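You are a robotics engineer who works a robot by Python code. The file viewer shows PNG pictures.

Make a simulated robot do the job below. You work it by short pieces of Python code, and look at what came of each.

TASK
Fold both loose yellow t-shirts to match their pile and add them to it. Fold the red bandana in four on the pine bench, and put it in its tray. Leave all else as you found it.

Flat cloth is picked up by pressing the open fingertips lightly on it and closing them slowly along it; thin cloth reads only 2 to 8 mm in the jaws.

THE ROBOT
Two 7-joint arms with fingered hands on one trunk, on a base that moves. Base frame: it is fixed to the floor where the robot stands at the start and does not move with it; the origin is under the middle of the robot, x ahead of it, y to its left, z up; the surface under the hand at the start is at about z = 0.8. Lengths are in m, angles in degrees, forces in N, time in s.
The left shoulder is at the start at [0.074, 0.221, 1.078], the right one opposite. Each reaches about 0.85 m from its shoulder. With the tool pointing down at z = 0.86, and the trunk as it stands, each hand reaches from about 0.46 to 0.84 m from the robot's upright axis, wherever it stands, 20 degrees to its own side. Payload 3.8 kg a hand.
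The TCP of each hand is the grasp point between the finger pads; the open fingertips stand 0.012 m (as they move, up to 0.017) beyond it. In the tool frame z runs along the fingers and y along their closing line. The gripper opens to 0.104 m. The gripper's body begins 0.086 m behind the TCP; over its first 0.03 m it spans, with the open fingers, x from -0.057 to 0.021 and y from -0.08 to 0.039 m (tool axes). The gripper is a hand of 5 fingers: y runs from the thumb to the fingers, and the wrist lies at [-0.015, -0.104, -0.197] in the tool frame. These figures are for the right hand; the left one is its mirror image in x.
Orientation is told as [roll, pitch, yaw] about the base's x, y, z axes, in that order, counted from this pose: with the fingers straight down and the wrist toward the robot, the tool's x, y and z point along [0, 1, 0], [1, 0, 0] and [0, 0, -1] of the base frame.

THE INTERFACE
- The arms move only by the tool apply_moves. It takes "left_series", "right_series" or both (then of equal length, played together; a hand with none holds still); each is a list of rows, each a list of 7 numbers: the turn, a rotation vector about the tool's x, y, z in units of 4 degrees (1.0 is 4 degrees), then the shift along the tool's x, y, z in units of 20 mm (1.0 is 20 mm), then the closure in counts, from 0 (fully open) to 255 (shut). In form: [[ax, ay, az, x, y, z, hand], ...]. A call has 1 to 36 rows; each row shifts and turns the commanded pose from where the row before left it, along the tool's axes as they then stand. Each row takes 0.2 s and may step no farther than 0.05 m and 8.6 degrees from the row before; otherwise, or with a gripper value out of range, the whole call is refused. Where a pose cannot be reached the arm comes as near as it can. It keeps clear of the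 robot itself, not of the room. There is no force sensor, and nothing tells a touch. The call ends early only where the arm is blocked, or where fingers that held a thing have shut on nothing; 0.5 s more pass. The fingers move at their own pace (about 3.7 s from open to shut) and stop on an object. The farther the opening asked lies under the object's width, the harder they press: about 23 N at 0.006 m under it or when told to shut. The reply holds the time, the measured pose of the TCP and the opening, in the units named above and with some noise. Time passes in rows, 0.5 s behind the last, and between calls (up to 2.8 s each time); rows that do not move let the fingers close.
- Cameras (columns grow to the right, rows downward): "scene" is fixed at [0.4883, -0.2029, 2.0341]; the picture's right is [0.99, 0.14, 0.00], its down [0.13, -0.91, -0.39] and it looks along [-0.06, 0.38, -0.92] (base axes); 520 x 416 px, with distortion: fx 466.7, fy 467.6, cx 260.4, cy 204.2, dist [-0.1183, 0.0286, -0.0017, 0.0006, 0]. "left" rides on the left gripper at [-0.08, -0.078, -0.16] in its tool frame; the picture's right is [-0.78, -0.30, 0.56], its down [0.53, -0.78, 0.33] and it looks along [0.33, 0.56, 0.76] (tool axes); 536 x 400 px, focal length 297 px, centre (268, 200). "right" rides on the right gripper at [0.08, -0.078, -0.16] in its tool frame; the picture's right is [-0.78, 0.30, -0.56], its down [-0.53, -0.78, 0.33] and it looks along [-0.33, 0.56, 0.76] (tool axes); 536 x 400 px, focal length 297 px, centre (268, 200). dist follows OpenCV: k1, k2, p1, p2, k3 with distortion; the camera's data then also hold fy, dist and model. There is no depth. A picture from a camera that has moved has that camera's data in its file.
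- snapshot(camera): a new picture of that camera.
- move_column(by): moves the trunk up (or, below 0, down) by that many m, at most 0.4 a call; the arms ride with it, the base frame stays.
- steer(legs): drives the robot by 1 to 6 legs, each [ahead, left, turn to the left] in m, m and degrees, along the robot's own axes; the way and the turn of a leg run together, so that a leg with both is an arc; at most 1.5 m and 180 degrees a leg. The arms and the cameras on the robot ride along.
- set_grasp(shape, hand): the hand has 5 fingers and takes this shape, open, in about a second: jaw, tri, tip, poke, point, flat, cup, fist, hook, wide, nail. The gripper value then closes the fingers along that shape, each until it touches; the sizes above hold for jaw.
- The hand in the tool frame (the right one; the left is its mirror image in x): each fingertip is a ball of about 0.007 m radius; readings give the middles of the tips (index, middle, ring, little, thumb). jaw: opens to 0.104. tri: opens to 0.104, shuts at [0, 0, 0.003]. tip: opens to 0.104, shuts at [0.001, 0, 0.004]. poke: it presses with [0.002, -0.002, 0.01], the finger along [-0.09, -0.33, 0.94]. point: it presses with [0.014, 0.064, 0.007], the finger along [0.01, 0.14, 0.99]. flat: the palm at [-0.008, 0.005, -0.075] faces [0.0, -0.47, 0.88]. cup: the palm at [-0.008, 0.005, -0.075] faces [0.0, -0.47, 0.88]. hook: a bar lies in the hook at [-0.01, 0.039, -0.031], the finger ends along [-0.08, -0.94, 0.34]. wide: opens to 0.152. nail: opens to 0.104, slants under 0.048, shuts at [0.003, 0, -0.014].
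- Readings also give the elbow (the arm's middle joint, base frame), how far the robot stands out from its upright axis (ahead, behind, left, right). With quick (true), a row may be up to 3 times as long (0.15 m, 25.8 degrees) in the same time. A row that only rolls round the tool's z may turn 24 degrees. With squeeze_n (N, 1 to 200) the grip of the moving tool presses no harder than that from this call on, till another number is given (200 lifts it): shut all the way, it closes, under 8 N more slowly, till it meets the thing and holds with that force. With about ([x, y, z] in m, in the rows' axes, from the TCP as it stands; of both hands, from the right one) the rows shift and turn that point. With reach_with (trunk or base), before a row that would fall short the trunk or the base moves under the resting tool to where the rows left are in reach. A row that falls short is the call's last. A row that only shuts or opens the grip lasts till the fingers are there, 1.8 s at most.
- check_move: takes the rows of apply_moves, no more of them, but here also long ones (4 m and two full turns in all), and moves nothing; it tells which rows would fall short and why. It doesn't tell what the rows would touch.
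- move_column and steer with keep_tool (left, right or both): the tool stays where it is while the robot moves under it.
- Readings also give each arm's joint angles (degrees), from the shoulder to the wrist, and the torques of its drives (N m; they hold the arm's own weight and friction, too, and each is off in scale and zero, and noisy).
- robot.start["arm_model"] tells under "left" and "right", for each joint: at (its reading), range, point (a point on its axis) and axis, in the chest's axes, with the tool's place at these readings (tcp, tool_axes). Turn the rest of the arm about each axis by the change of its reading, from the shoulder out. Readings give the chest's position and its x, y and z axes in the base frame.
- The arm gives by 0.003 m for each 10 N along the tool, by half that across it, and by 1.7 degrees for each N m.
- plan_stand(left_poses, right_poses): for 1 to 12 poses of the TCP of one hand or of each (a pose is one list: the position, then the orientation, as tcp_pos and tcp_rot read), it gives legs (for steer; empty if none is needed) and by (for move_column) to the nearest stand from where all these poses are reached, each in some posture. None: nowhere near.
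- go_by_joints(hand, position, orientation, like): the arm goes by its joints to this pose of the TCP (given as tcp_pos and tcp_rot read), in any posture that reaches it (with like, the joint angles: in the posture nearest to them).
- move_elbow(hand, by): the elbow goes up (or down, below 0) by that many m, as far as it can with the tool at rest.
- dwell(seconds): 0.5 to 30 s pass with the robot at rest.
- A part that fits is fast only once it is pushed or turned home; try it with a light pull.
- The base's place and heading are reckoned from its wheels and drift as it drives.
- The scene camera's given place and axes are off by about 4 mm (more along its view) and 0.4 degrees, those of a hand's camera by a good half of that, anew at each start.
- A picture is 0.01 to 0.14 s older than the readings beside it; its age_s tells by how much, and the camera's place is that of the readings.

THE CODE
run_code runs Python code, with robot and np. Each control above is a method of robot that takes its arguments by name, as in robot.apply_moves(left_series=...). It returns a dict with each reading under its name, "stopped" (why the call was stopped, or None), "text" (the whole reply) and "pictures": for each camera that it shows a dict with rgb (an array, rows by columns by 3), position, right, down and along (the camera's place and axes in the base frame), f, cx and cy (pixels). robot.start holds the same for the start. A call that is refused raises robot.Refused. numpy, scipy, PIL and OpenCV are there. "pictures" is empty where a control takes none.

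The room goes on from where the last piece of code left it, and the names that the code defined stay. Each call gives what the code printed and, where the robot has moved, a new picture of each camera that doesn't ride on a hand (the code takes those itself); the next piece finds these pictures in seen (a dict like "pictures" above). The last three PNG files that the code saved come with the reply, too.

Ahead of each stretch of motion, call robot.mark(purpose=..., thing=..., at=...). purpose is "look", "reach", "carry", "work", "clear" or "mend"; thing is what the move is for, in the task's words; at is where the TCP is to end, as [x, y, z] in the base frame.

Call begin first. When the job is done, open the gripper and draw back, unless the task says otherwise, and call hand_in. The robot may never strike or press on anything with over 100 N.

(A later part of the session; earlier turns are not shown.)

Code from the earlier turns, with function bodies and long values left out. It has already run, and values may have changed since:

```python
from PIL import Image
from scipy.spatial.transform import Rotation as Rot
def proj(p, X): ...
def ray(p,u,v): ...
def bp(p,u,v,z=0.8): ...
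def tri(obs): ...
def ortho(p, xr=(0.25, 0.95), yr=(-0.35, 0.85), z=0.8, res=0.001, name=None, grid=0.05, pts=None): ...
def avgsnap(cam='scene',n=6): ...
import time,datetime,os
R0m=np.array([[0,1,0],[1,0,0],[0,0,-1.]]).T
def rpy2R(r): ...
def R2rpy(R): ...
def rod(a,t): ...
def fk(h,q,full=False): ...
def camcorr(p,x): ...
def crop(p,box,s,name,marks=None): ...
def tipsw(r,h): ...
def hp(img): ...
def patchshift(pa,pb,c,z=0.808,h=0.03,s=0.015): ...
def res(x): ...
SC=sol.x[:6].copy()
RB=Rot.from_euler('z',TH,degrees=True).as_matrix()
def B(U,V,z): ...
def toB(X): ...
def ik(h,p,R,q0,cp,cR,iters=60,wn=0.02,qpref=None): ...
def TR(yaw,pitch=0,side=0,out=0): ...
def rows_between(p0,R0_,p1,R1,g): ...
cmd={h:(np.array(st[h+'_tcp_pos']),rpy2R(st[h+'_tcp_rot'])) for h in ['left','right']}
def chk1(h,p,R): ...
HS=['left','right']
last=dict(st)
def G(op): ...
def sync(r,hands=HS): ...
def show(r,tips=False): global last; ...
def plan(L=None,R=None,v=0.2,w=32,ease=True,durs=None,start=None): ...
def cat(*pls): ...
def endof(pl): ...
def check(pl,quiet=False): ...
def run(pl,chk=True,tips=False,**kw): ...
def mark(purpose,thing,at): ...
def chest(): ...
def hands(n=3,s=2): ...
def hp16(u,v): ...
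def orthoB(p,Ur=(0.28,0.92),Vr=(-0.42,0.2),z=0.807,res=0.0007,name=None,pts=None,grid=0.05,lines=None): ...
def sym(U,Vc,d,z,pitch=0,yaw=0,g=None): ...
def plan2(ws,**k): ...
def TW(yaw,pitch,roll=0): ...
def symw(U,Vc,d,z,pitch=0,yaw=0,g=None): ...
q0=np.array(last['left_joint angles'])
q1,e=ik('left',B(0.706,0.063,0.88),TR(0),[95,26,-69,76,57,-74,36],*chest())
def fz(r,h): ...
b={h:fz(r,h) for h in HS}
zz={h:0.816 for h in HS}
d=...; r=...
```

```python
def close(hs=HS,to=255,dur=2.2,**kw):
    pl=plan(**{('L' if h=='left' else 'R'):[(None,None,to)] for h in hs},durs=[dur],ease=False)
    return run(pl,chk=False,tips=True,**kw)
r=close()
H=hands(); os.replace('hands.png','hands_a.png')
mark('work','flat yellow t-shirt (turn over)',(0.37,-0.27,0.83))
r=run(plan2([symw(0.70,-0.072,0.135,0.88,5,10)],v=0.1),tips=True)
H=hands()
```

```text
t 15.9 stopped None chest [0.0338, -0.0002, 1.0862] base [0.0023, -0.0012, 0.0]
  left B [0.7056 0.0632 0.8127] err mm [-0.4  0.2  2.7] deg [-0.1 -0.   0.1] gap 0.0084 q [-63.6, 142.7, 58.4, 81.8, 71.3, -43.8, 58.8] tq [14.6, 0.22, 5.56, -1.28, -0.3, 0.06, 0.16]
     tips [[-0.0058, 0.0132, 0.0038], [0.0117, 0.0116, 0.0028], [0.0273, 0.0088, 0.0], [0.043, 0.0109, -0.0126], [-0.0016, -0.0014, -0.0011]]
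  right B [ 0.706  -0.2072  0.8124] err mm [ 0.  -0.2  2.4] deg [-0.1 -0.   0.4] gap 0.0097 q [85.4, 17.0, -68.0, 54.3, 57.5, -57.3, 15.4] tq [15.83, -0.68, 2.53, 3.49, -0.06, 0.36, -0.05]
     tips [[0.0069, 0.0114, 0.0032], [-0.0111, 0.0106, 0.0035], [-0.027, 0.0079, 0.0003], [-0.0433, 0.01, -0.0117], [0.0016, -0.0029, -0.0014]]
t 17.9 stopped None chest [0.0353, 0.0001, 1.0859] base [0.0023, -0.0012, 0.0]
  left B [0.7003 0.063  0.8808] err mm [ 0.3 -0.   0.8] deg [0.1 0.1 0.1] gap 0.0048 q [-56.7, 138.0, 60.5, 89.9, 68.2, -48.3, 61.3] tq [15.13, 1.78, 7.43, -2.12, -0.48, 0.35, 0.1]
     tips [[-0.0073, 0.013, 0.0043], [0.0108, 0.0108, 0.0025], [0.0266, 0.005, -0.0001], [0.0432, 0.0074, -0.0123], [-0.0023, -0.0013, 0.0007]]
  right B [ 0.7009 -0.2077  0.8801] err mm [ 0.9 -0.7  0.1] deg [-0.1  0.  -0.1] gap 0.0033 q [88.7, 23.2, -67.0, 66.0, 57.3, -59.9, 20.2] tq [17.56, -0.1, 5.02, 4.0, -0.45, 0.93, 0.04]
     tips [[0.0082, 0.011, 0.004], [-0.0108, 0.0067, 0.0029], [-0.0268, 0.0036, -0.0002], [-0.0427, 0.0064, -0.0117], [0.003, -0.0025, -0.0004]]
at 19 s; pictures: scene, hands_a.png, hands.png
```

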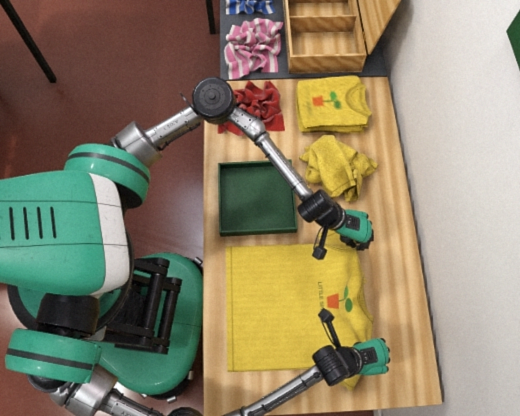

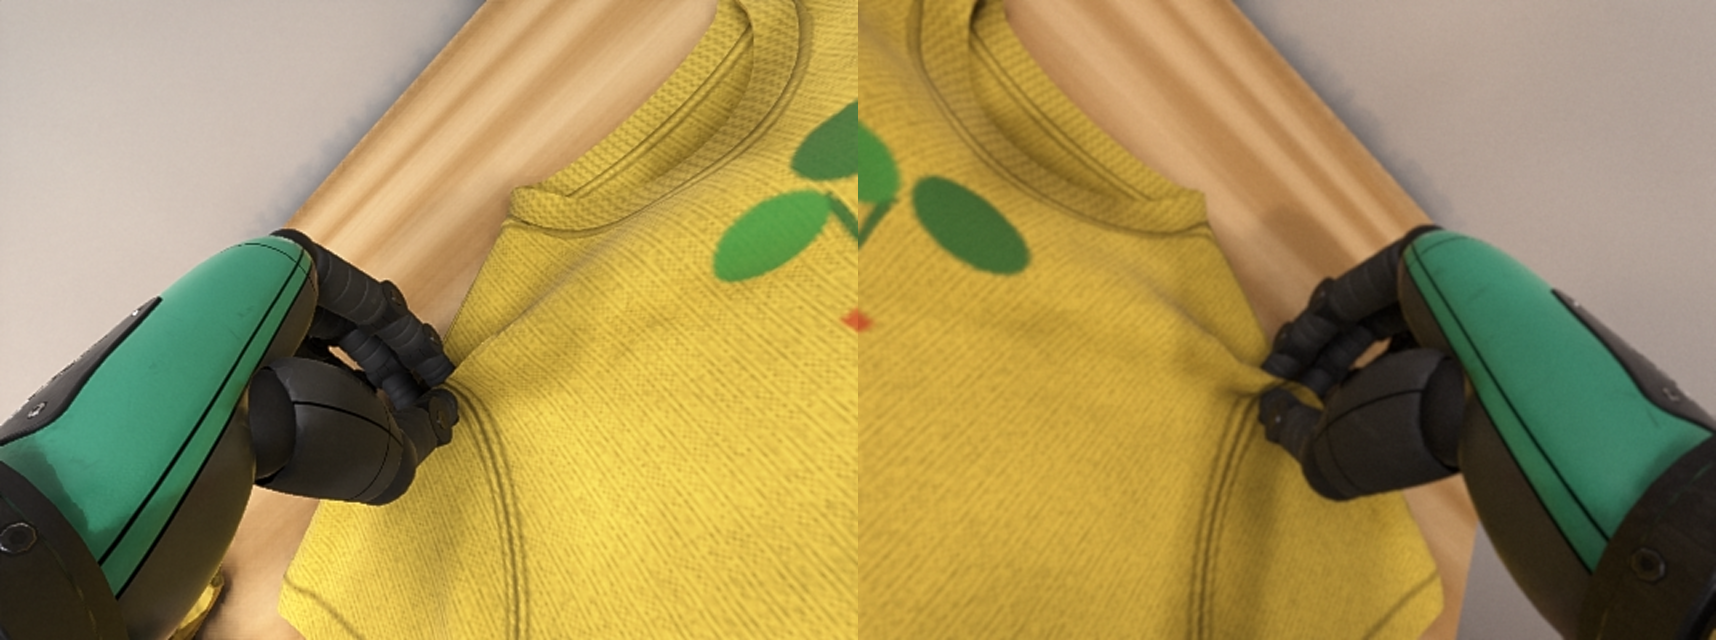

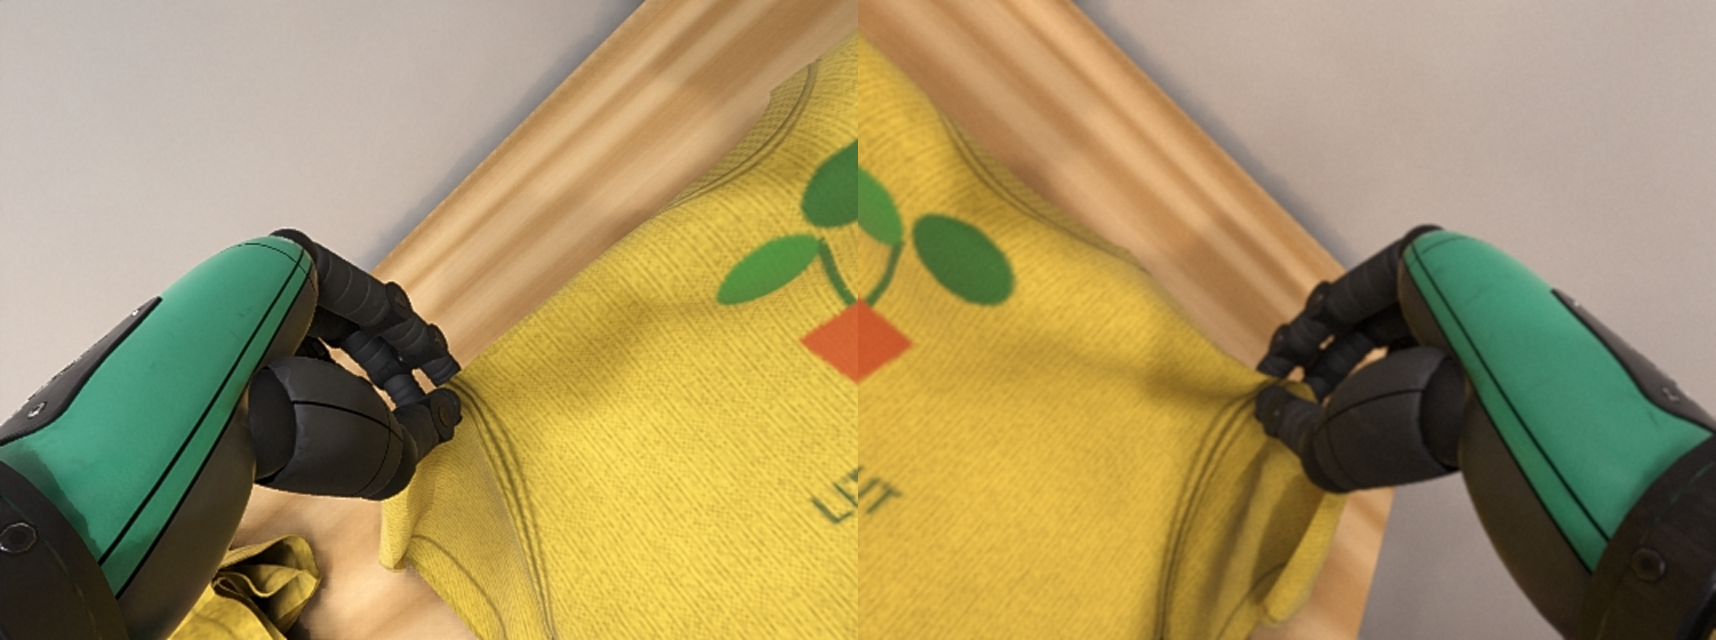

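```python
r=run(plan2([symw(0.71,-0.09,0.136,0.98,22,12),symw(0.755,-0.125,0.137,1.11,50,15)],v=0.16))
def column(by,**kw):
    r=robot.move_column(by=by,**kw)
    for h in HS:
        if kw.get('keep_tool') not in (h,'both'): cmd[h]=(cmd[h][0]+[0,0,by],cmd[h][1])
    show(r); print(r['chest axes'],r['trunk travel left (down, up)']); return r
r=column(0.10)
H=hands()
```

```text
t 21.4 stopped None chest [0.0348, -0.0002, 1.0869] base [0.0023, -0.0012, 0.0]
  left B [0.7555 0.0123 1.1109] err mm [0.5 0.3 0.9] deg [ 0.1  0.2 -0. ] gap 0.0048 q [-51.1, 135.2, 69.5, 96.4, 18.8, -43.7, 91.6] tq [15.09, 1.41, 8.19, -2.13, -0.75, -0.24, 0.15]
  right B [ 0.7559 -0.262   1.1094] err mm [ 0.9 -0.  -0.6] deg [ 0.1 -0.2 -0.1] gap 0.0011 q [90.2, 33.9, -55.1, 73.2, 56.2, -26.7, 13.1] tq [17.06, 0.33, 5.49, 3.91, -0.39, 1.26, 0.03]
t 23.2 stopped None chest [0.0002, 0.0002, 1.1913] base [0.0023, -0.0012, 0.0]
  left B [0.7568 0.012  1.2088] err mm [ 1.8  0.  -1.2] deg [ 0.1  0.  -0. ] gap 0.0048 q [-54.0, 142.8, 58.7, 87.0, 16.9, -37.3, 101.9] tq [16.11, 0.59, 7.43, -2.8, -0.59, -0.47, 0.12]
  right B [ 0.757  -0.2624  1.2076] err mm [ 2.  -0.4 -2.4] deg [ 0.2  0.  -0.1] gap 0.0011 q [77.1, 20.0, -35.0, 59.9, 57.9, -31.6, -10.9] tq [18.7, 0.27, 2.78, 6.81, -0.08, 1.22, 0.03]
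[[0.9949, -0.0001, -0.1005], [0.0, 1.0, -0.0001], [0.1005, 0.0001, 0.9949]] [-0.263, 0.193]
at 24 s; pictures: scene, hands.png
```

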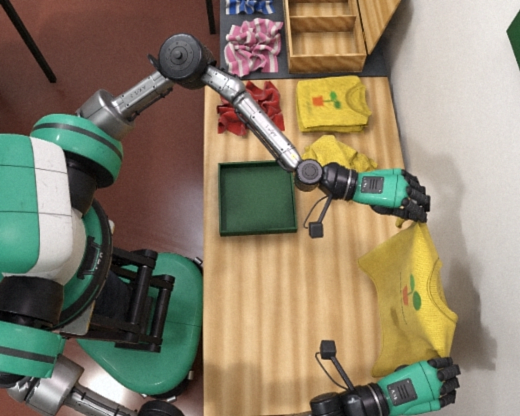

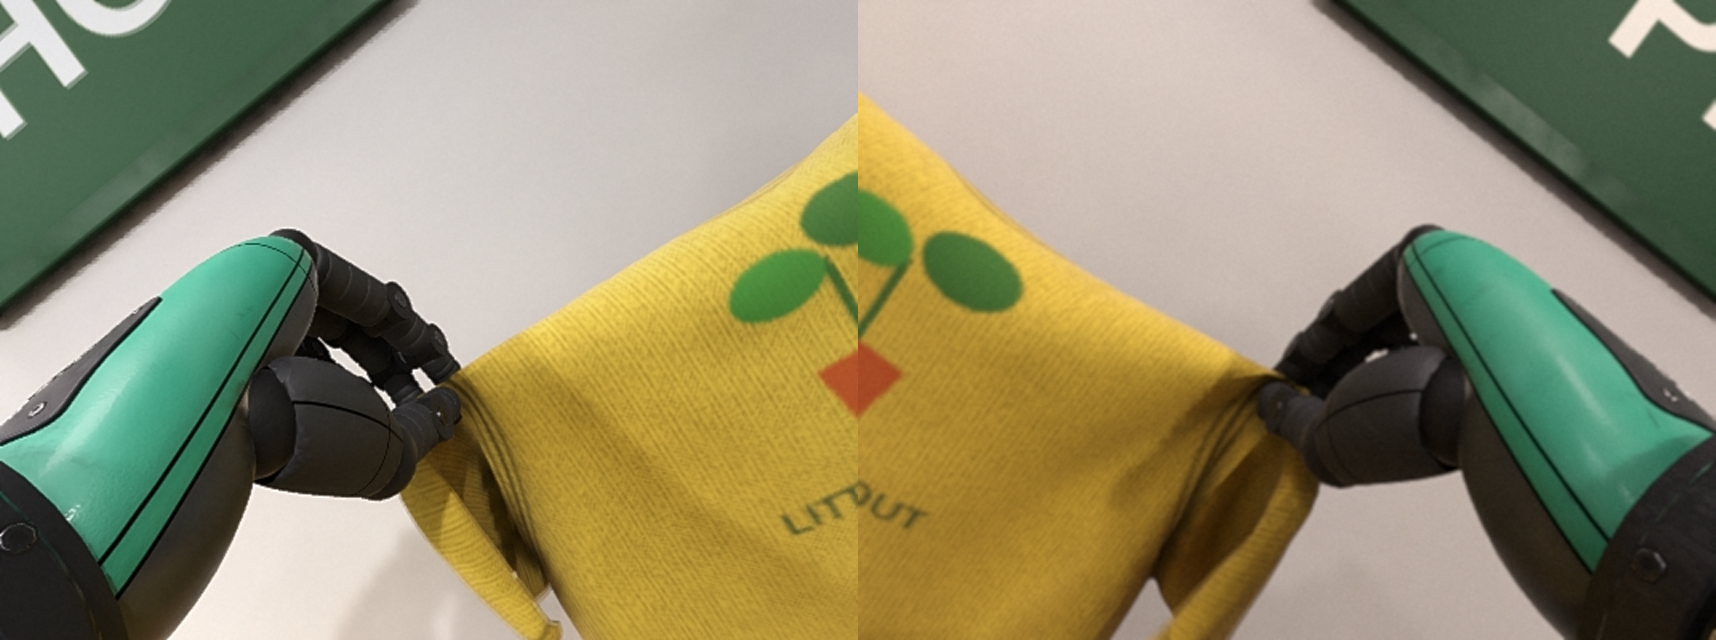

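```python
def scene(n=6):
    return camcorr(avgsnap('scene',n),SC)
S=scene(); crop(S,(300,170,500,416),5,'c.png',proj(S,[B(0.757,0.04,0.802),B(0.757,-0.29,0.802)]))
print(toB(bp(S,358,262,0.81)))
ws=[symw(0.775,-0.135,0.137,1.205,48,15),symw(0.60,-0.135,0.137,1.04,30,18),symw(0.45,-0.135,0.137,0.90,15,22),symw(0.375,-0.135,0.137,0.83,10,25)]
check(plan2(ws))
for pit,yaw in [(0,25),(10,35),(20,45),(0,45),(30,60)]:
    ws=[symw(0.775,-0.135,0.137,1.205,48,15),symw(0.60,-0.135,0.137,1.04,30,18),symw(0.45,-0.135,0.137,0.90,15,(yaw+18)/2),symw(0.365,-0.135,0.137,0.825,pit,yaw)]
    print(pit,yaw,end=' ');check(plan2(ws))
```

```text
[0.72307512 0.03341205 0.81      ]
check 18 rows: left hand would fall short: row 17, 18 (row 17: joint 1, 2 at its end (1 is at the shoulder); short by 0.02 m and 1.0 degrees; another posture of the arm reaches the last pose; with reach_with the robot looks for a place from which the rows are in reach)
0 25 check 18 rows: left hand would fall short: row 17 (row 17: joint 1, 2 at its end (1 is at the shoulder); short by 0.012 m and 2.0 degrees; another posture of the arm reaches the last pose; with reach_with the robot looks for a place from which the rows are in reach)
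10 35 check 18 rows: left hand would fall short: row 18 (row 18: joint 1, 2 at its end (1 is at the shoulder); short by 0.008 m and 1.0 degrees; another posture of the arm reaches the last pose; with reach_with the robot looks for a place from which the rows are in reach)
20 45 check 18 rows: left hand would fall short: row 18 (row 18: joint 1, 2 at its end (1 is at the shoulder); short by 0.004 m and 0.0 degrees; another posture of the arm reaches the last pose; with reach_with the robot looks for a place from which the rows are in reach)
0 45 check 18 rows: every row is in reach
30 60 check 19 rows: every row is in reach
at 29 s; pictures: scene, c.png
```

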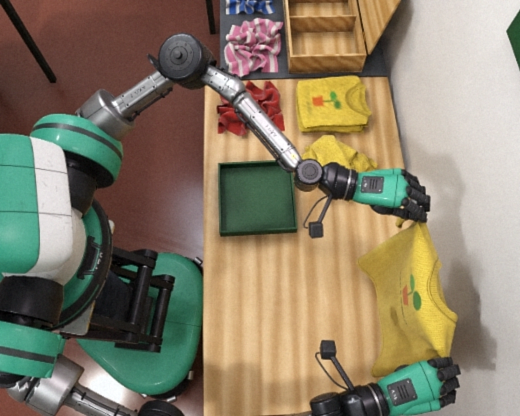

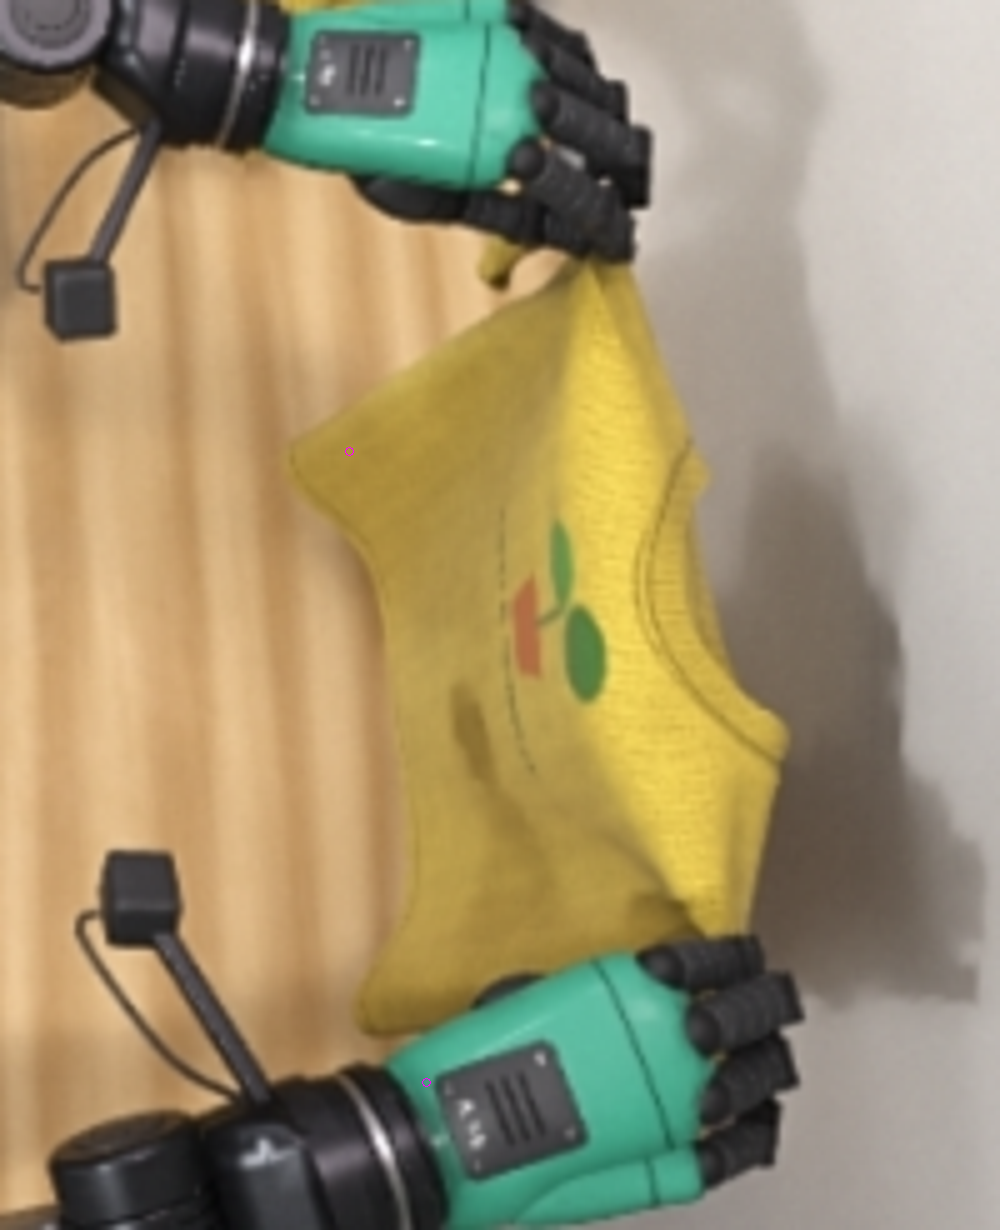

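```python
def laypath(pit,yaw,Ue=0.37,Vc=-0.135,d=0.137):
    return [symw(0.785,Vc,d,1.215,50,15),symw(0.70,Vc,d,1.15,42,17),symw(0.60,Vc,d,1.05,35,20),symw(0.47,Vc,d,0.91,(pit+35)/2,(yaw+20)/2),symw(Ue,Vc,d,0.822,pit,yaw)]
for pit in [10,20,30,40]:
    print(pit,[(yaw,check(plan2(laypath(pit,yaw),v=0.16),True)) for yaw in [25,30,35,40,45,50]])
```

```text
10 [(25, False), (30, False), (35, False), (40, True), (45, True), (50, True)]
20 [(25, False), (30, False), (35, False), (40, False), (45, False), (50, True)]
30 [(25, False), (30, False), (35, False), (40, False), (45, False), (50, False)]
40 [(25, False), (30, False), (35, False), (40, False), (45, False), (50, False)]
at 35 s; pictures: scene
```

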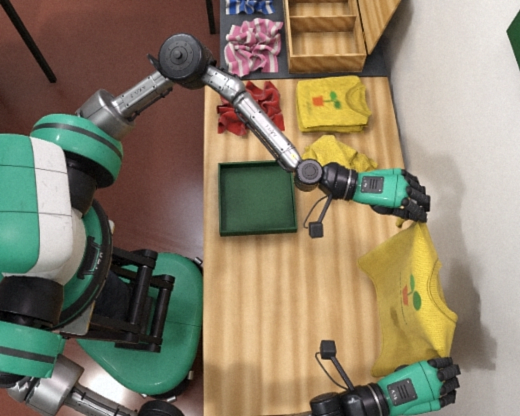

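```python
r=run(plan2(laypath(10,40),v=0.16))
S=scene(); orthoB(S,name='o.png',z=0.803); H=hands()
```

```text
t 41.0 stopped None chest [-0.0015, 0.0, 1.1935] base [0.0023, -0.0012, 0.0]
  left B [0.3702 0.0015 0.8225] err mm [ 0.2 -0.5  0.5] deg [ 0.2  0.1 -0.1] gap 0.0048 q [-67.3, 145.7, 30.2, 134.9, -1.9, -52.9, 119.2] tq [10.95, 0.18, 3.87, 1.39, -0.43, -0.46, 0.13]
  right B [ 0.3706 -0.2719  0.8217] err mm [ 0.6  0.1 -0.3] deg [-0.  -0.   0.3] gap 0.0011 q [17.3, 73.1, -39.5, 118.7, 77.2, -30.0, -20.9] tq [7.33, 7.42, 4.54, 4.54, 0.03, 0.87, 0.04]
at 41 s; pictures: scene, o.png, hands.png
```

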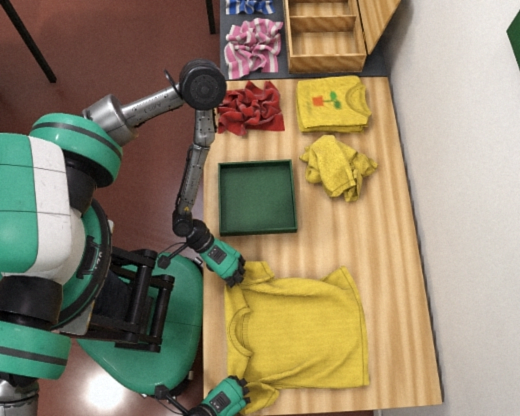

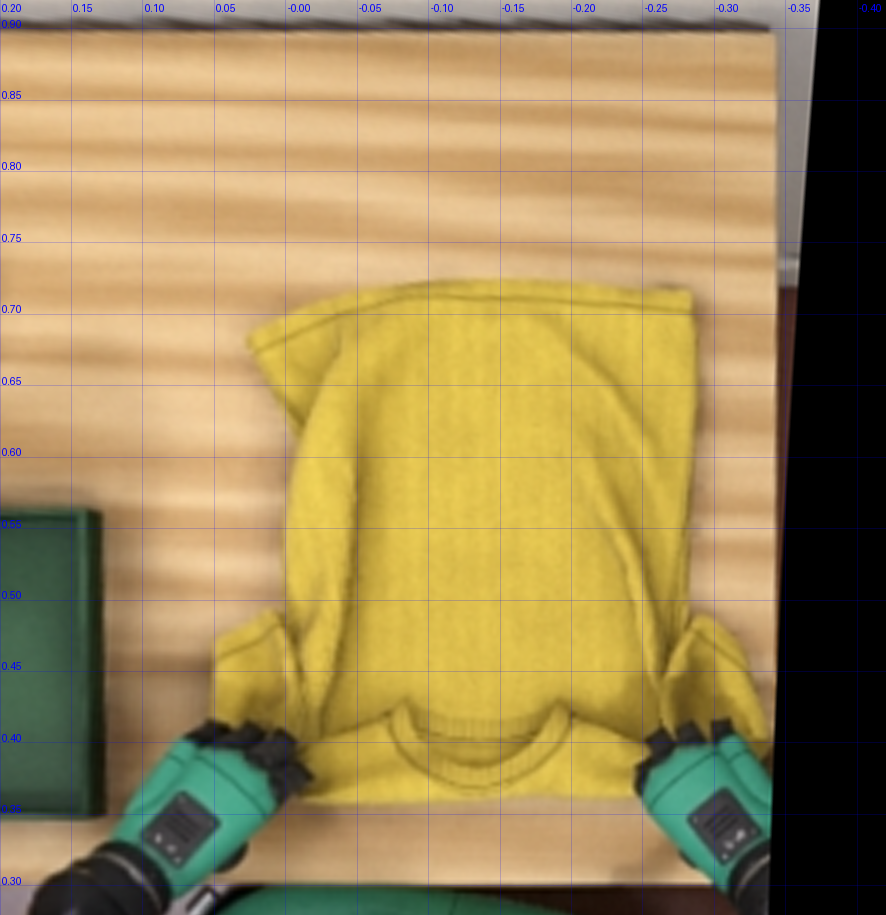

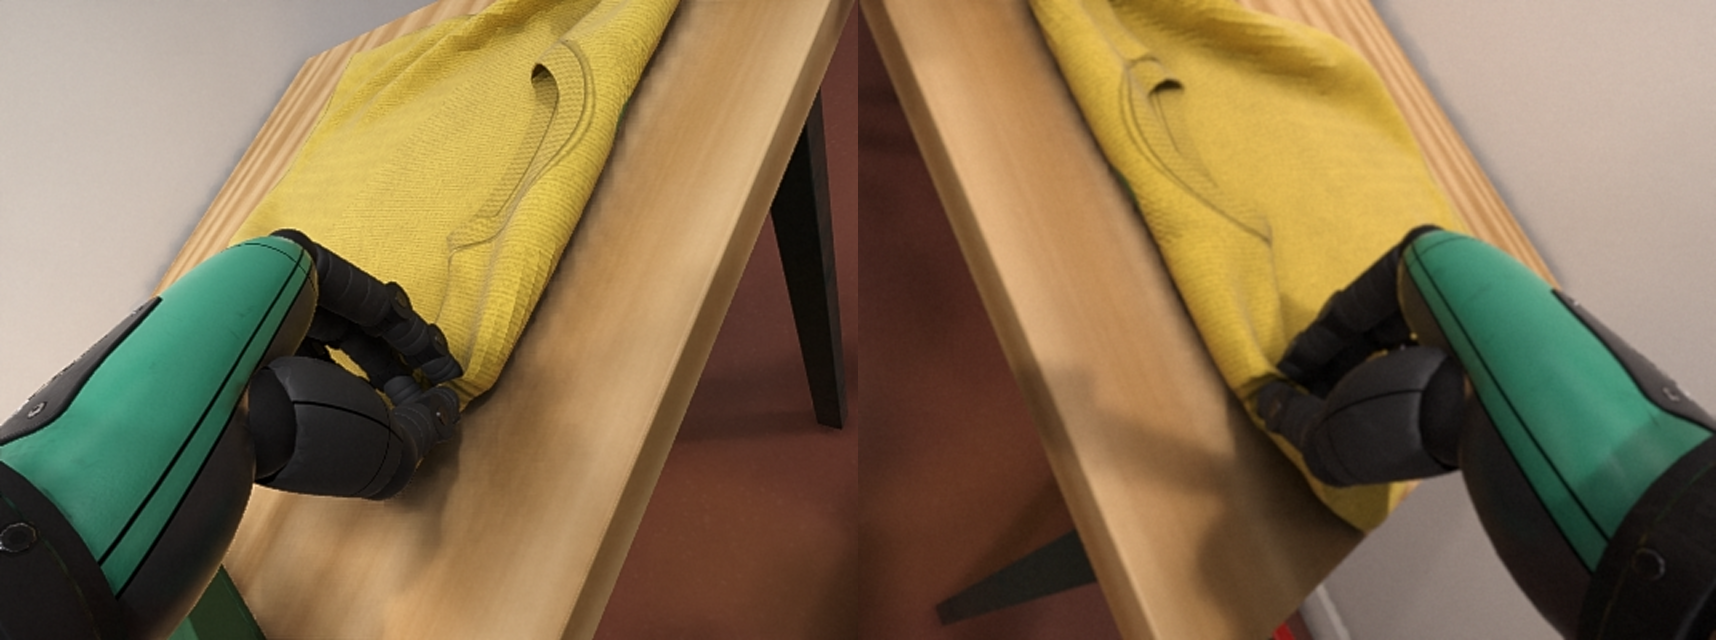

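```python
ws=[symw(0.365,-0.135,0.142,0.822,8,44,G(0.03)),symw(0.335,-0.135,0.16,0.838,0,55,G(0.045)),symw(0.36,-0.135,0.22,0.95,0,55,G(0.045))]
pl=plan2(ws,v=0.12,durs=[1.0,0.7,None]); 
if check(pl):
    mark('clear','flat yellow t-shirt',(0.36,-0.355,0.95)); r=run(pl)
    S=scene(); orthoB(S,(0.22,0.85),name='o.png',z=0.803); H=hands()
```

```text
check 17 rows: left hand would fall short: row 13, 14, 15 (row 13: joint 4 at its end (1 is at the shoulder); short by 0.005 m and 0.0 degrees; the last pose is in reach with the trunk moved by 0.05 m; with reach_with the robot looks for a place from which the rows are in reach)
at 41 s; pictures: scene
```

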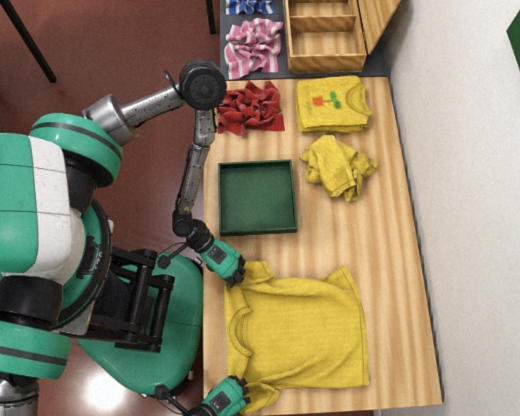

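```python
ws=[symw(0.365,-0.135,0.142,0.822,8,44,G(0.03)),symw(0.337,-0.135,0.16,0.838,0,55,G(0.045)),symw(0.355,-0.135,0.18,0.885,0,55,G(0.045)),symw(0.41,-0.135,0.21,0.92,0,55,G(0.045))]
pl=plan2(ws,v=0.12,durs=[1.0,0.7,None,None]); 
if check(pl):
    mark('clear','flat yellow t-shirt',(0.41,-0.345,0.92)); r=run(pl)
    S=scene(); orthoB(S,(0.22,0.85),name='o.png',z=0.803); H=hands()
```

```text
check 17 rows: every row is in reach
t 45.1 stopped None chest [-0.001, 0.0, 1.1913] base [0.0023, -0.0012, 0.0]
  left B [0.4109 0.0744 0.9204] err mm [ 0.9 -0.6  0.4] deg [ 0.   0.  -0.2] gap 0.0431 q [-27.0, 140.9, 10.4, 134.8, 37.0, -9.3, 78.4] tq [9.58, 3.94, 4.47, -1.63, -0.03, 0.07, 0.22]
  right B [ 0.411  -0.345   0.9201] err mm [ 1.  -0.   0.1] deg [ 0.2 -0.1 -0. ] gap 0.0436 q [39.6, 66.3, -34.3, 103.7, 95.6, -68.3, -43.1] tq [10.17, 6.67, 5.56, 3.78, 0.38, 0.69, 0.05]
at 45 s; pictures: scene, o.png, hands.png
```

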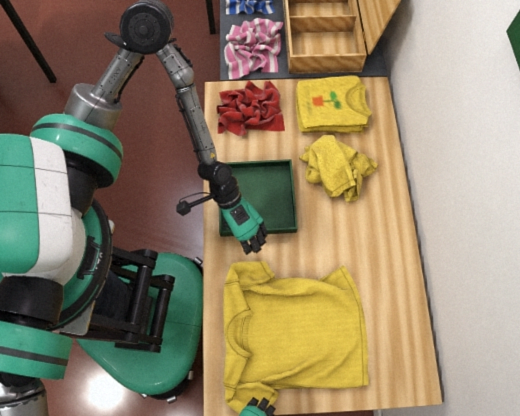

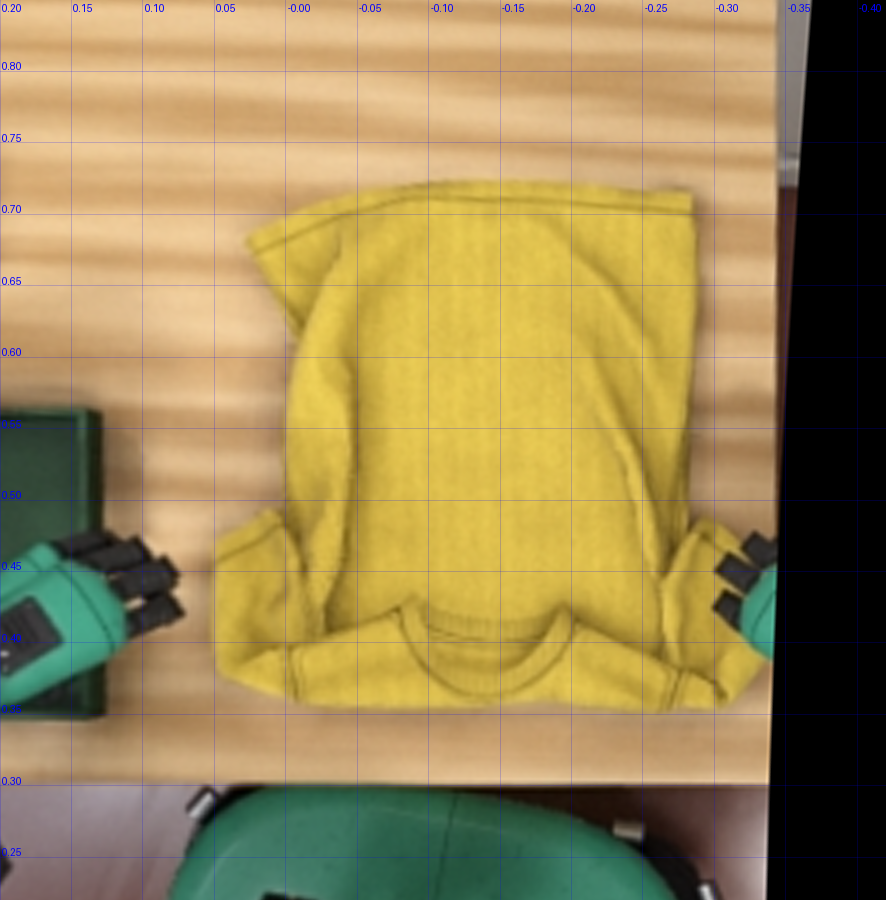

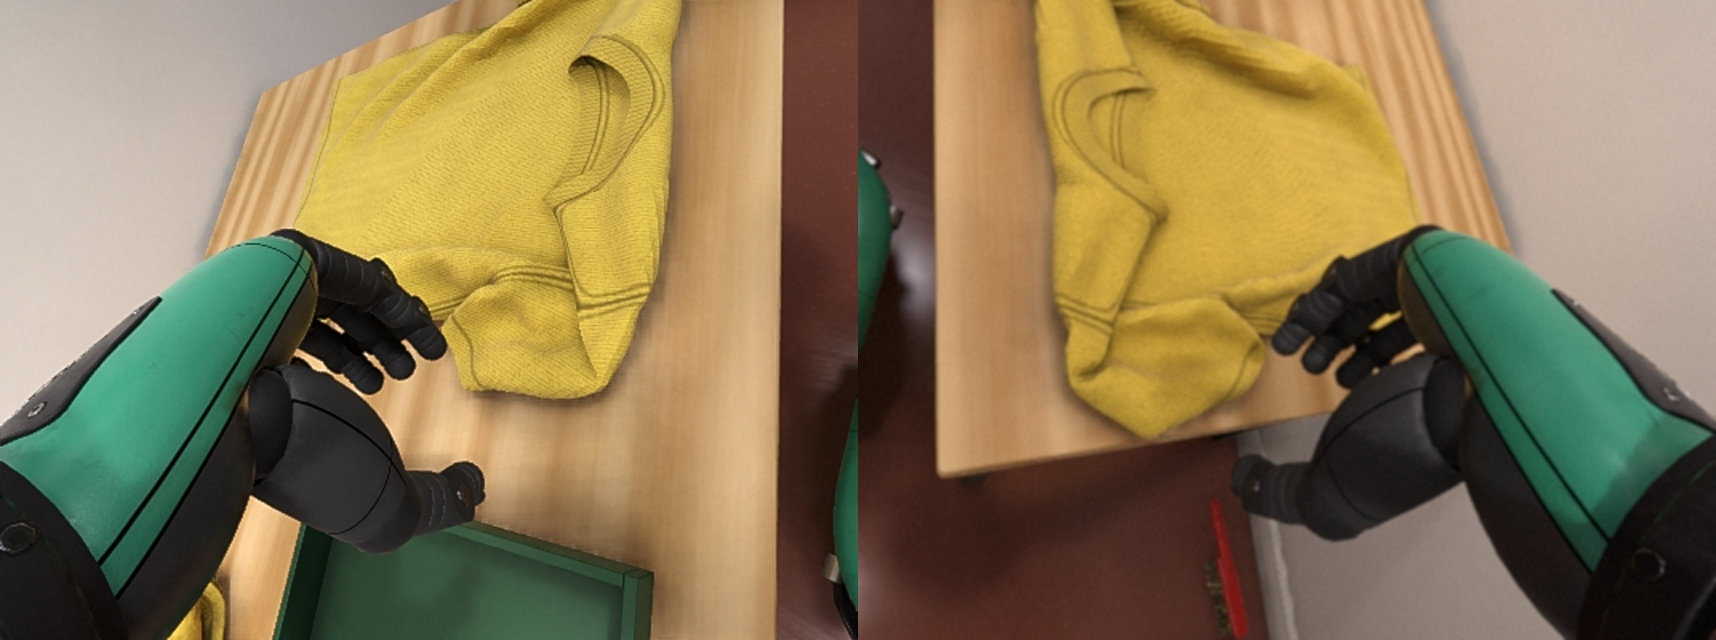

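```python
def side_by_side(names,out):
    ims=[np.array(Image.open(n).convert('RGB')) for n in names]; h=max(i.shape[0] for i in ims)
    Image.fromarray(np.hstack([np.pad(i,((0,h-i.shape[0]),(0,6),(0,0))) for i in ims])).save(out)
os.makedirs('/tmp/w',exist_ok=True)
def multi(ps,Ur,Vr,z=0.81,res=0.0004,out='o.png',pts=None):
    ns=[]
    for i,p in enumerate(ps):
        orthoB(p,Ur,Vr,z=z,res=res,name=f'/tmp/w/m{i}.png',pts=pts); ns.append(f'/tmp/w/m{i}.png')
    side_by_side(ns,out)
multi([S,H['left']],(0.33,0.55),(-0.1,0.12),z=0.815,res=0.0003,out='a.png')
multi([S,H['right']],(0.33,0.55),(-0.39,-0.17),z=0.815,res=0.0003,out='b.png')
```

```text
at 45 s; pictures: m0.png, m1.png, b.png
```

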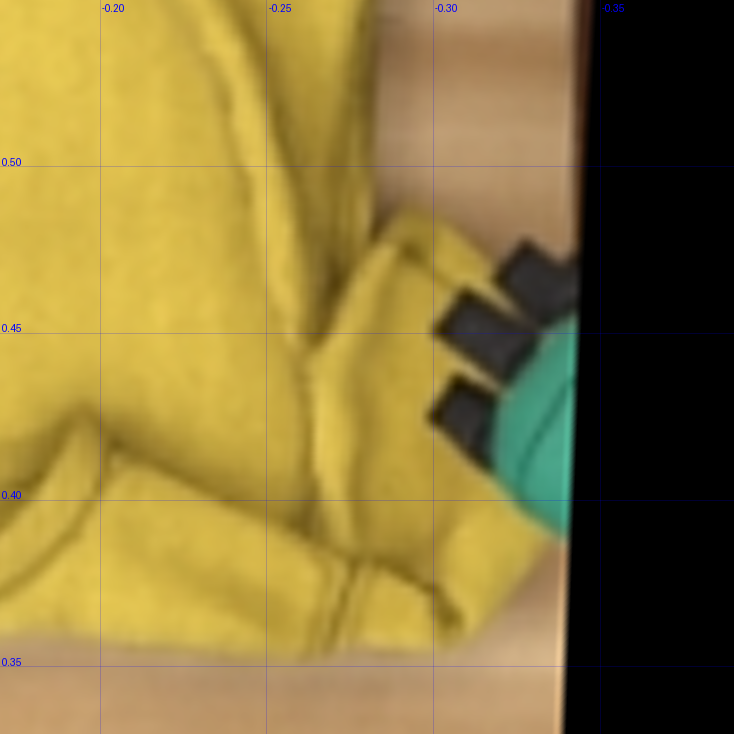

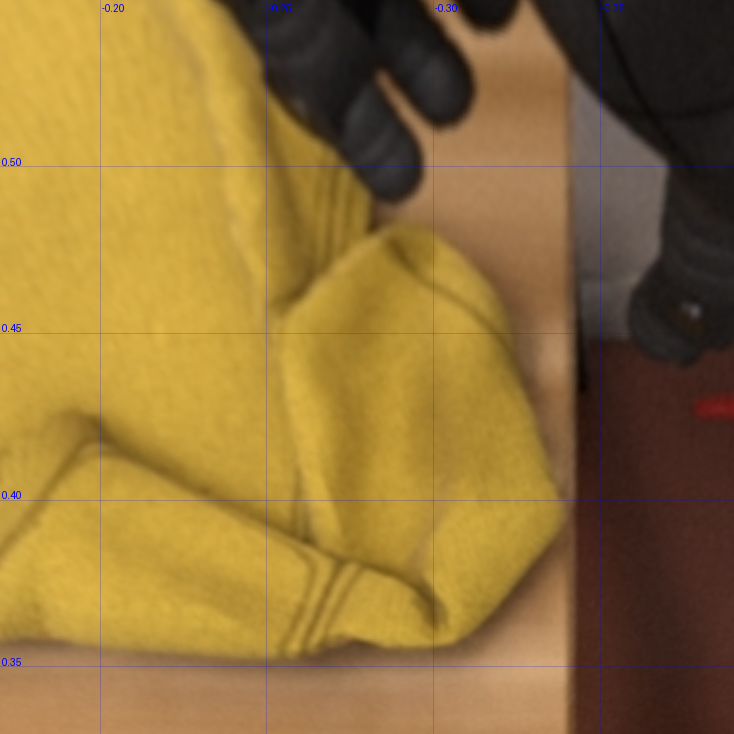

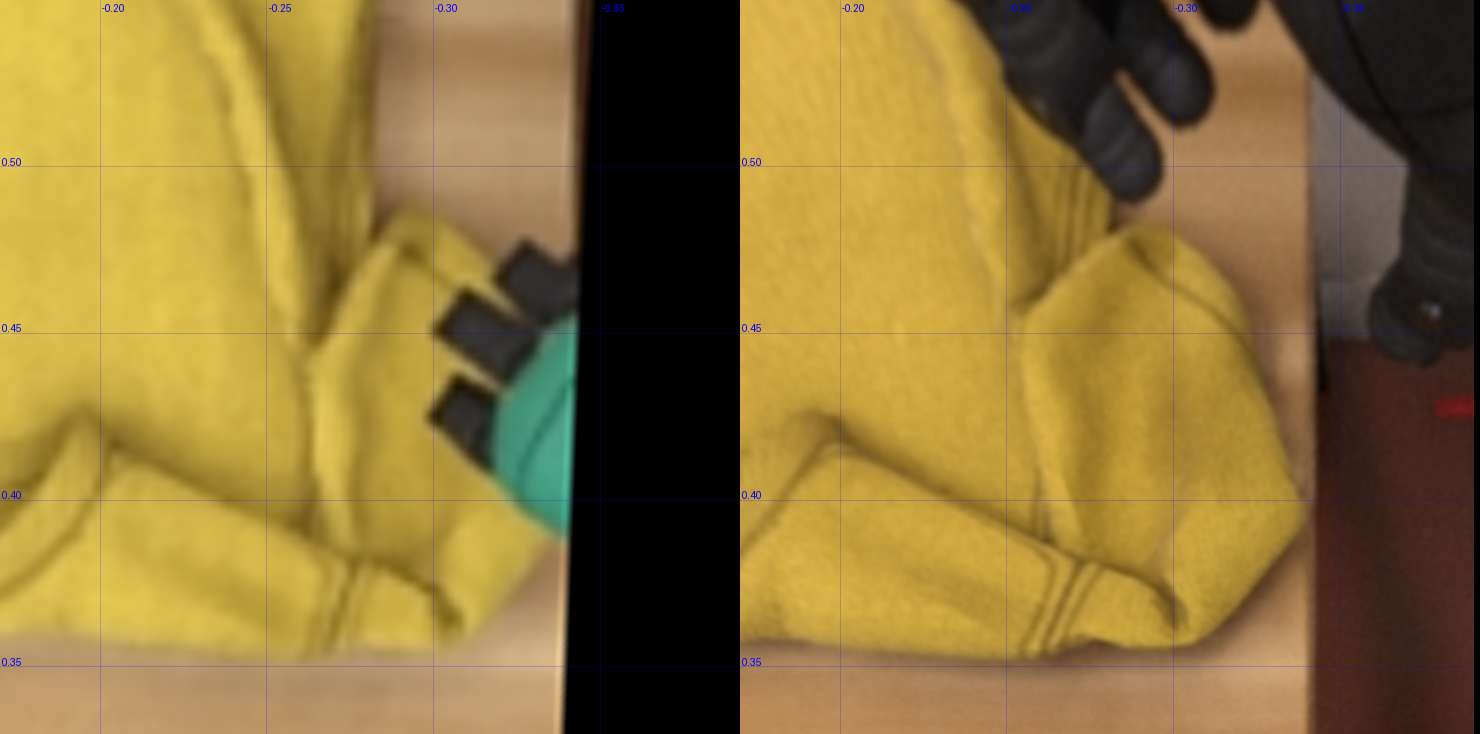

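```python
def multi(ps,Ur,Vr,z=0.81,res=0.0004,out='o.png',pts=None):
    ns=[]
    for i,p in enumerate(ps):
        orthoB(p,Ur,Vr,z=z,res=res,name=f'/tmp/w/m{i}.bmp',pts=pts); ns.append(f'/tmp/w/m{i}.bmp')
    side_by_side(ns,out)
multi([S,H['left']],(0.33,0.55),(-0.1,0.12),z=0.815,res=0.0003,out='a.png',pts=[(0.464,0.019)])
gl=(0.463,0.021); gr=(0.456,-0.298)
pA=plan(L=[((*gl,0.86),TW(-55,0),G(0.036)),((*gl,0.815),)],R=[((*gr,0.86),TW(45,0),G(0.036)),((*gr,0.815),)],v=0.1)
ws=[symw(0.43,-0.138,0.19,0.87,0,42),symw(0.385,-0.138,0.212,0.905,0,38),symw(0.40,-0.138,0.212,0.822,0,33)]
check(cat(pA,plan2(ws,start=endof(pA),v=0.1)))
```

```text
check 24 rows: every row is in reach
at 45 s; pictures: scene, a.png
```

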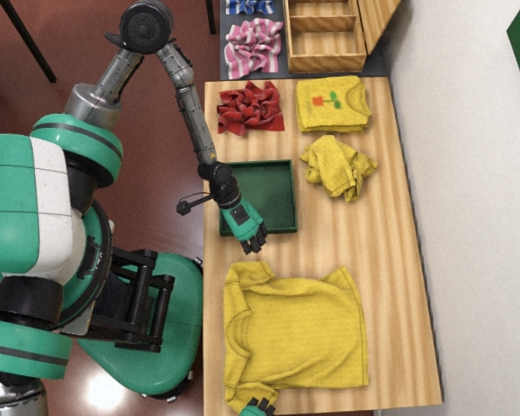

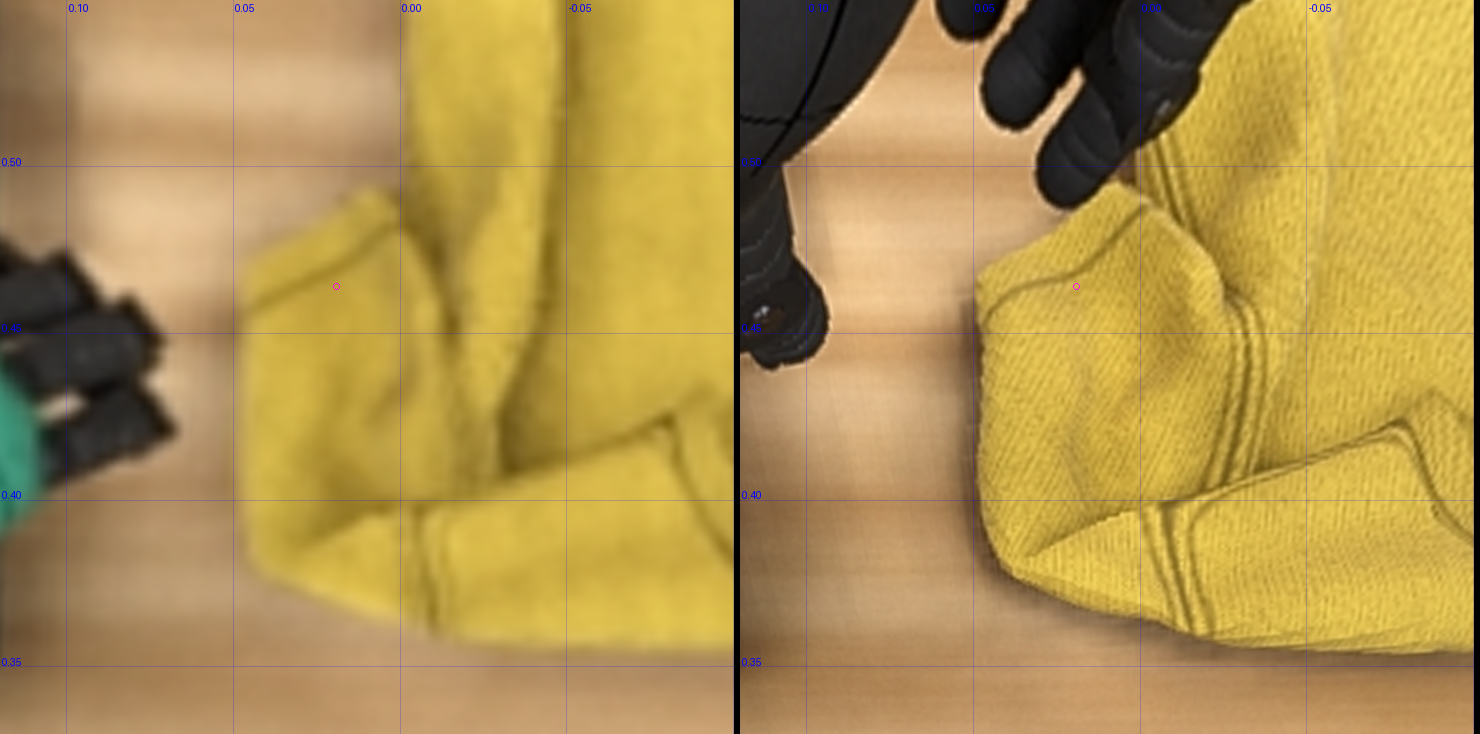

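```python
gl=(0.464,0.024); gr=(0.457,-0.299)
mark('reach','t-shirt sleeves',(*gr,0.815))
pA=plan(L=[((*gl,0.865),TW(-55,0),G(0.036)),((*gl,0.8145),)],R=[((*gr,0.865),TW(45,0),G(0.036)),((*gr,0.8145),)],v=0.1)
pB=plan(L=[(None,None,255)],R=[(None,None,255)],durs=[2.0],ease=False,start=endof(pA))
r=run(cat(pA,pB),tips=True)
H=hands(); os.replace('hands.png','hands_a.png')
mark('work','t-shirt sleeves (spread flat)',(0.40,-0.35,0.822))
r=run(plan2([symw(0.44,-0.138,0.18,0.865,0,44)],v=0.1),tips=True)
H=hands()
```

```text
t 50.0 stopped None chest [-0.0011, 0.0, 1.1914] base [0.0023, -0.0012, 0.0]
  left B [0.4645 0.0242 0.8146] err mm [0.5 0.2 0.1] deg [ 0.2  0.2 -0.2] gap 0.0059 q [-65.7, 139.1, 35.9, 113.4, 37.9, -18.0, 66.4] tq [12.65, 0.89, 5.58, -0.28, -0.17, 0.22, 0.16]
     tips [[-0.0061, 0.0108, 0.0038], [0.011, 0.0068, 0.0017], [0.0271, 0.0061, -0.0001], [0.0435, 0.0074, -0.0118], [-0.0008, -0.0026, -0.0001]]
  right B [ 0.4579 -0.299   0.8146] err mm [ 0.9 -0.   0.1] deg [ 0.   0.3 -0.1] gap 0.0053 q [38.0, 52.2, -43.0, 94.7, 78.0, -56.6, -33.1] tq [11.18, 4.76, 4.57, 4.9, 0.28, 0.5, 0.0]
     tips [[0.0083, 0.0096, 0.0038], [-0.0112, 0.0074, 0.0029], [-0.0277, 0.0046, -0.0008], [-0.0427, 0.0069, -0.0119], [0.0022, -0.0018, -0.0014]]
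t 51.7 stopped None chest [-0.0011, 0.0, 1.1914] base [0.0023, -0.0012, 0.0]
  left B [0.4406 0.0425 0.8653] err mm [0.6 0.5 0.3] deg [-0.3  0.  -0. ] gap 0.0055 q [-57.8, 129.8, 36.5, 126.8, 39.1, -31.1, 71.9] tq [11.69, 2.22, 6.22, 0.06, -0.34, 0.1, 0.2]
     tips [[-0.0061, 0.0108, 0.0038], [0.011, 0.0068, 0.0017], [0.0273, 0.0054, 0.0003], [0.0415, 0.0056, -0.0128], [-0.0008, -0.0026, -0.0001]]
  right B [ 0.4402 -0.3177  0.8648] err mm [ 0.2  0.3 -0.2] deg [ 0.1  0.3 -0.1] gap 0.0042 q [37.7, 59.3, -38.9, 101.9, 82.0, -59.8, -29.9] tq [10.97, 5.46, 5.76, 4.11, 0.37, 0.64, -0.02]
     tips [[0.0064, 0.0094, 0.0037], [-0.0113, 0.0067, 0.0018], [-0.0279, 0.0042, -0.0007], [-0.0422, 0.0057, -0.0125], [0.0008, -0.0015, -0.0009]]
at 52 s; pictures: scene, hands_a.png, hands.png
```

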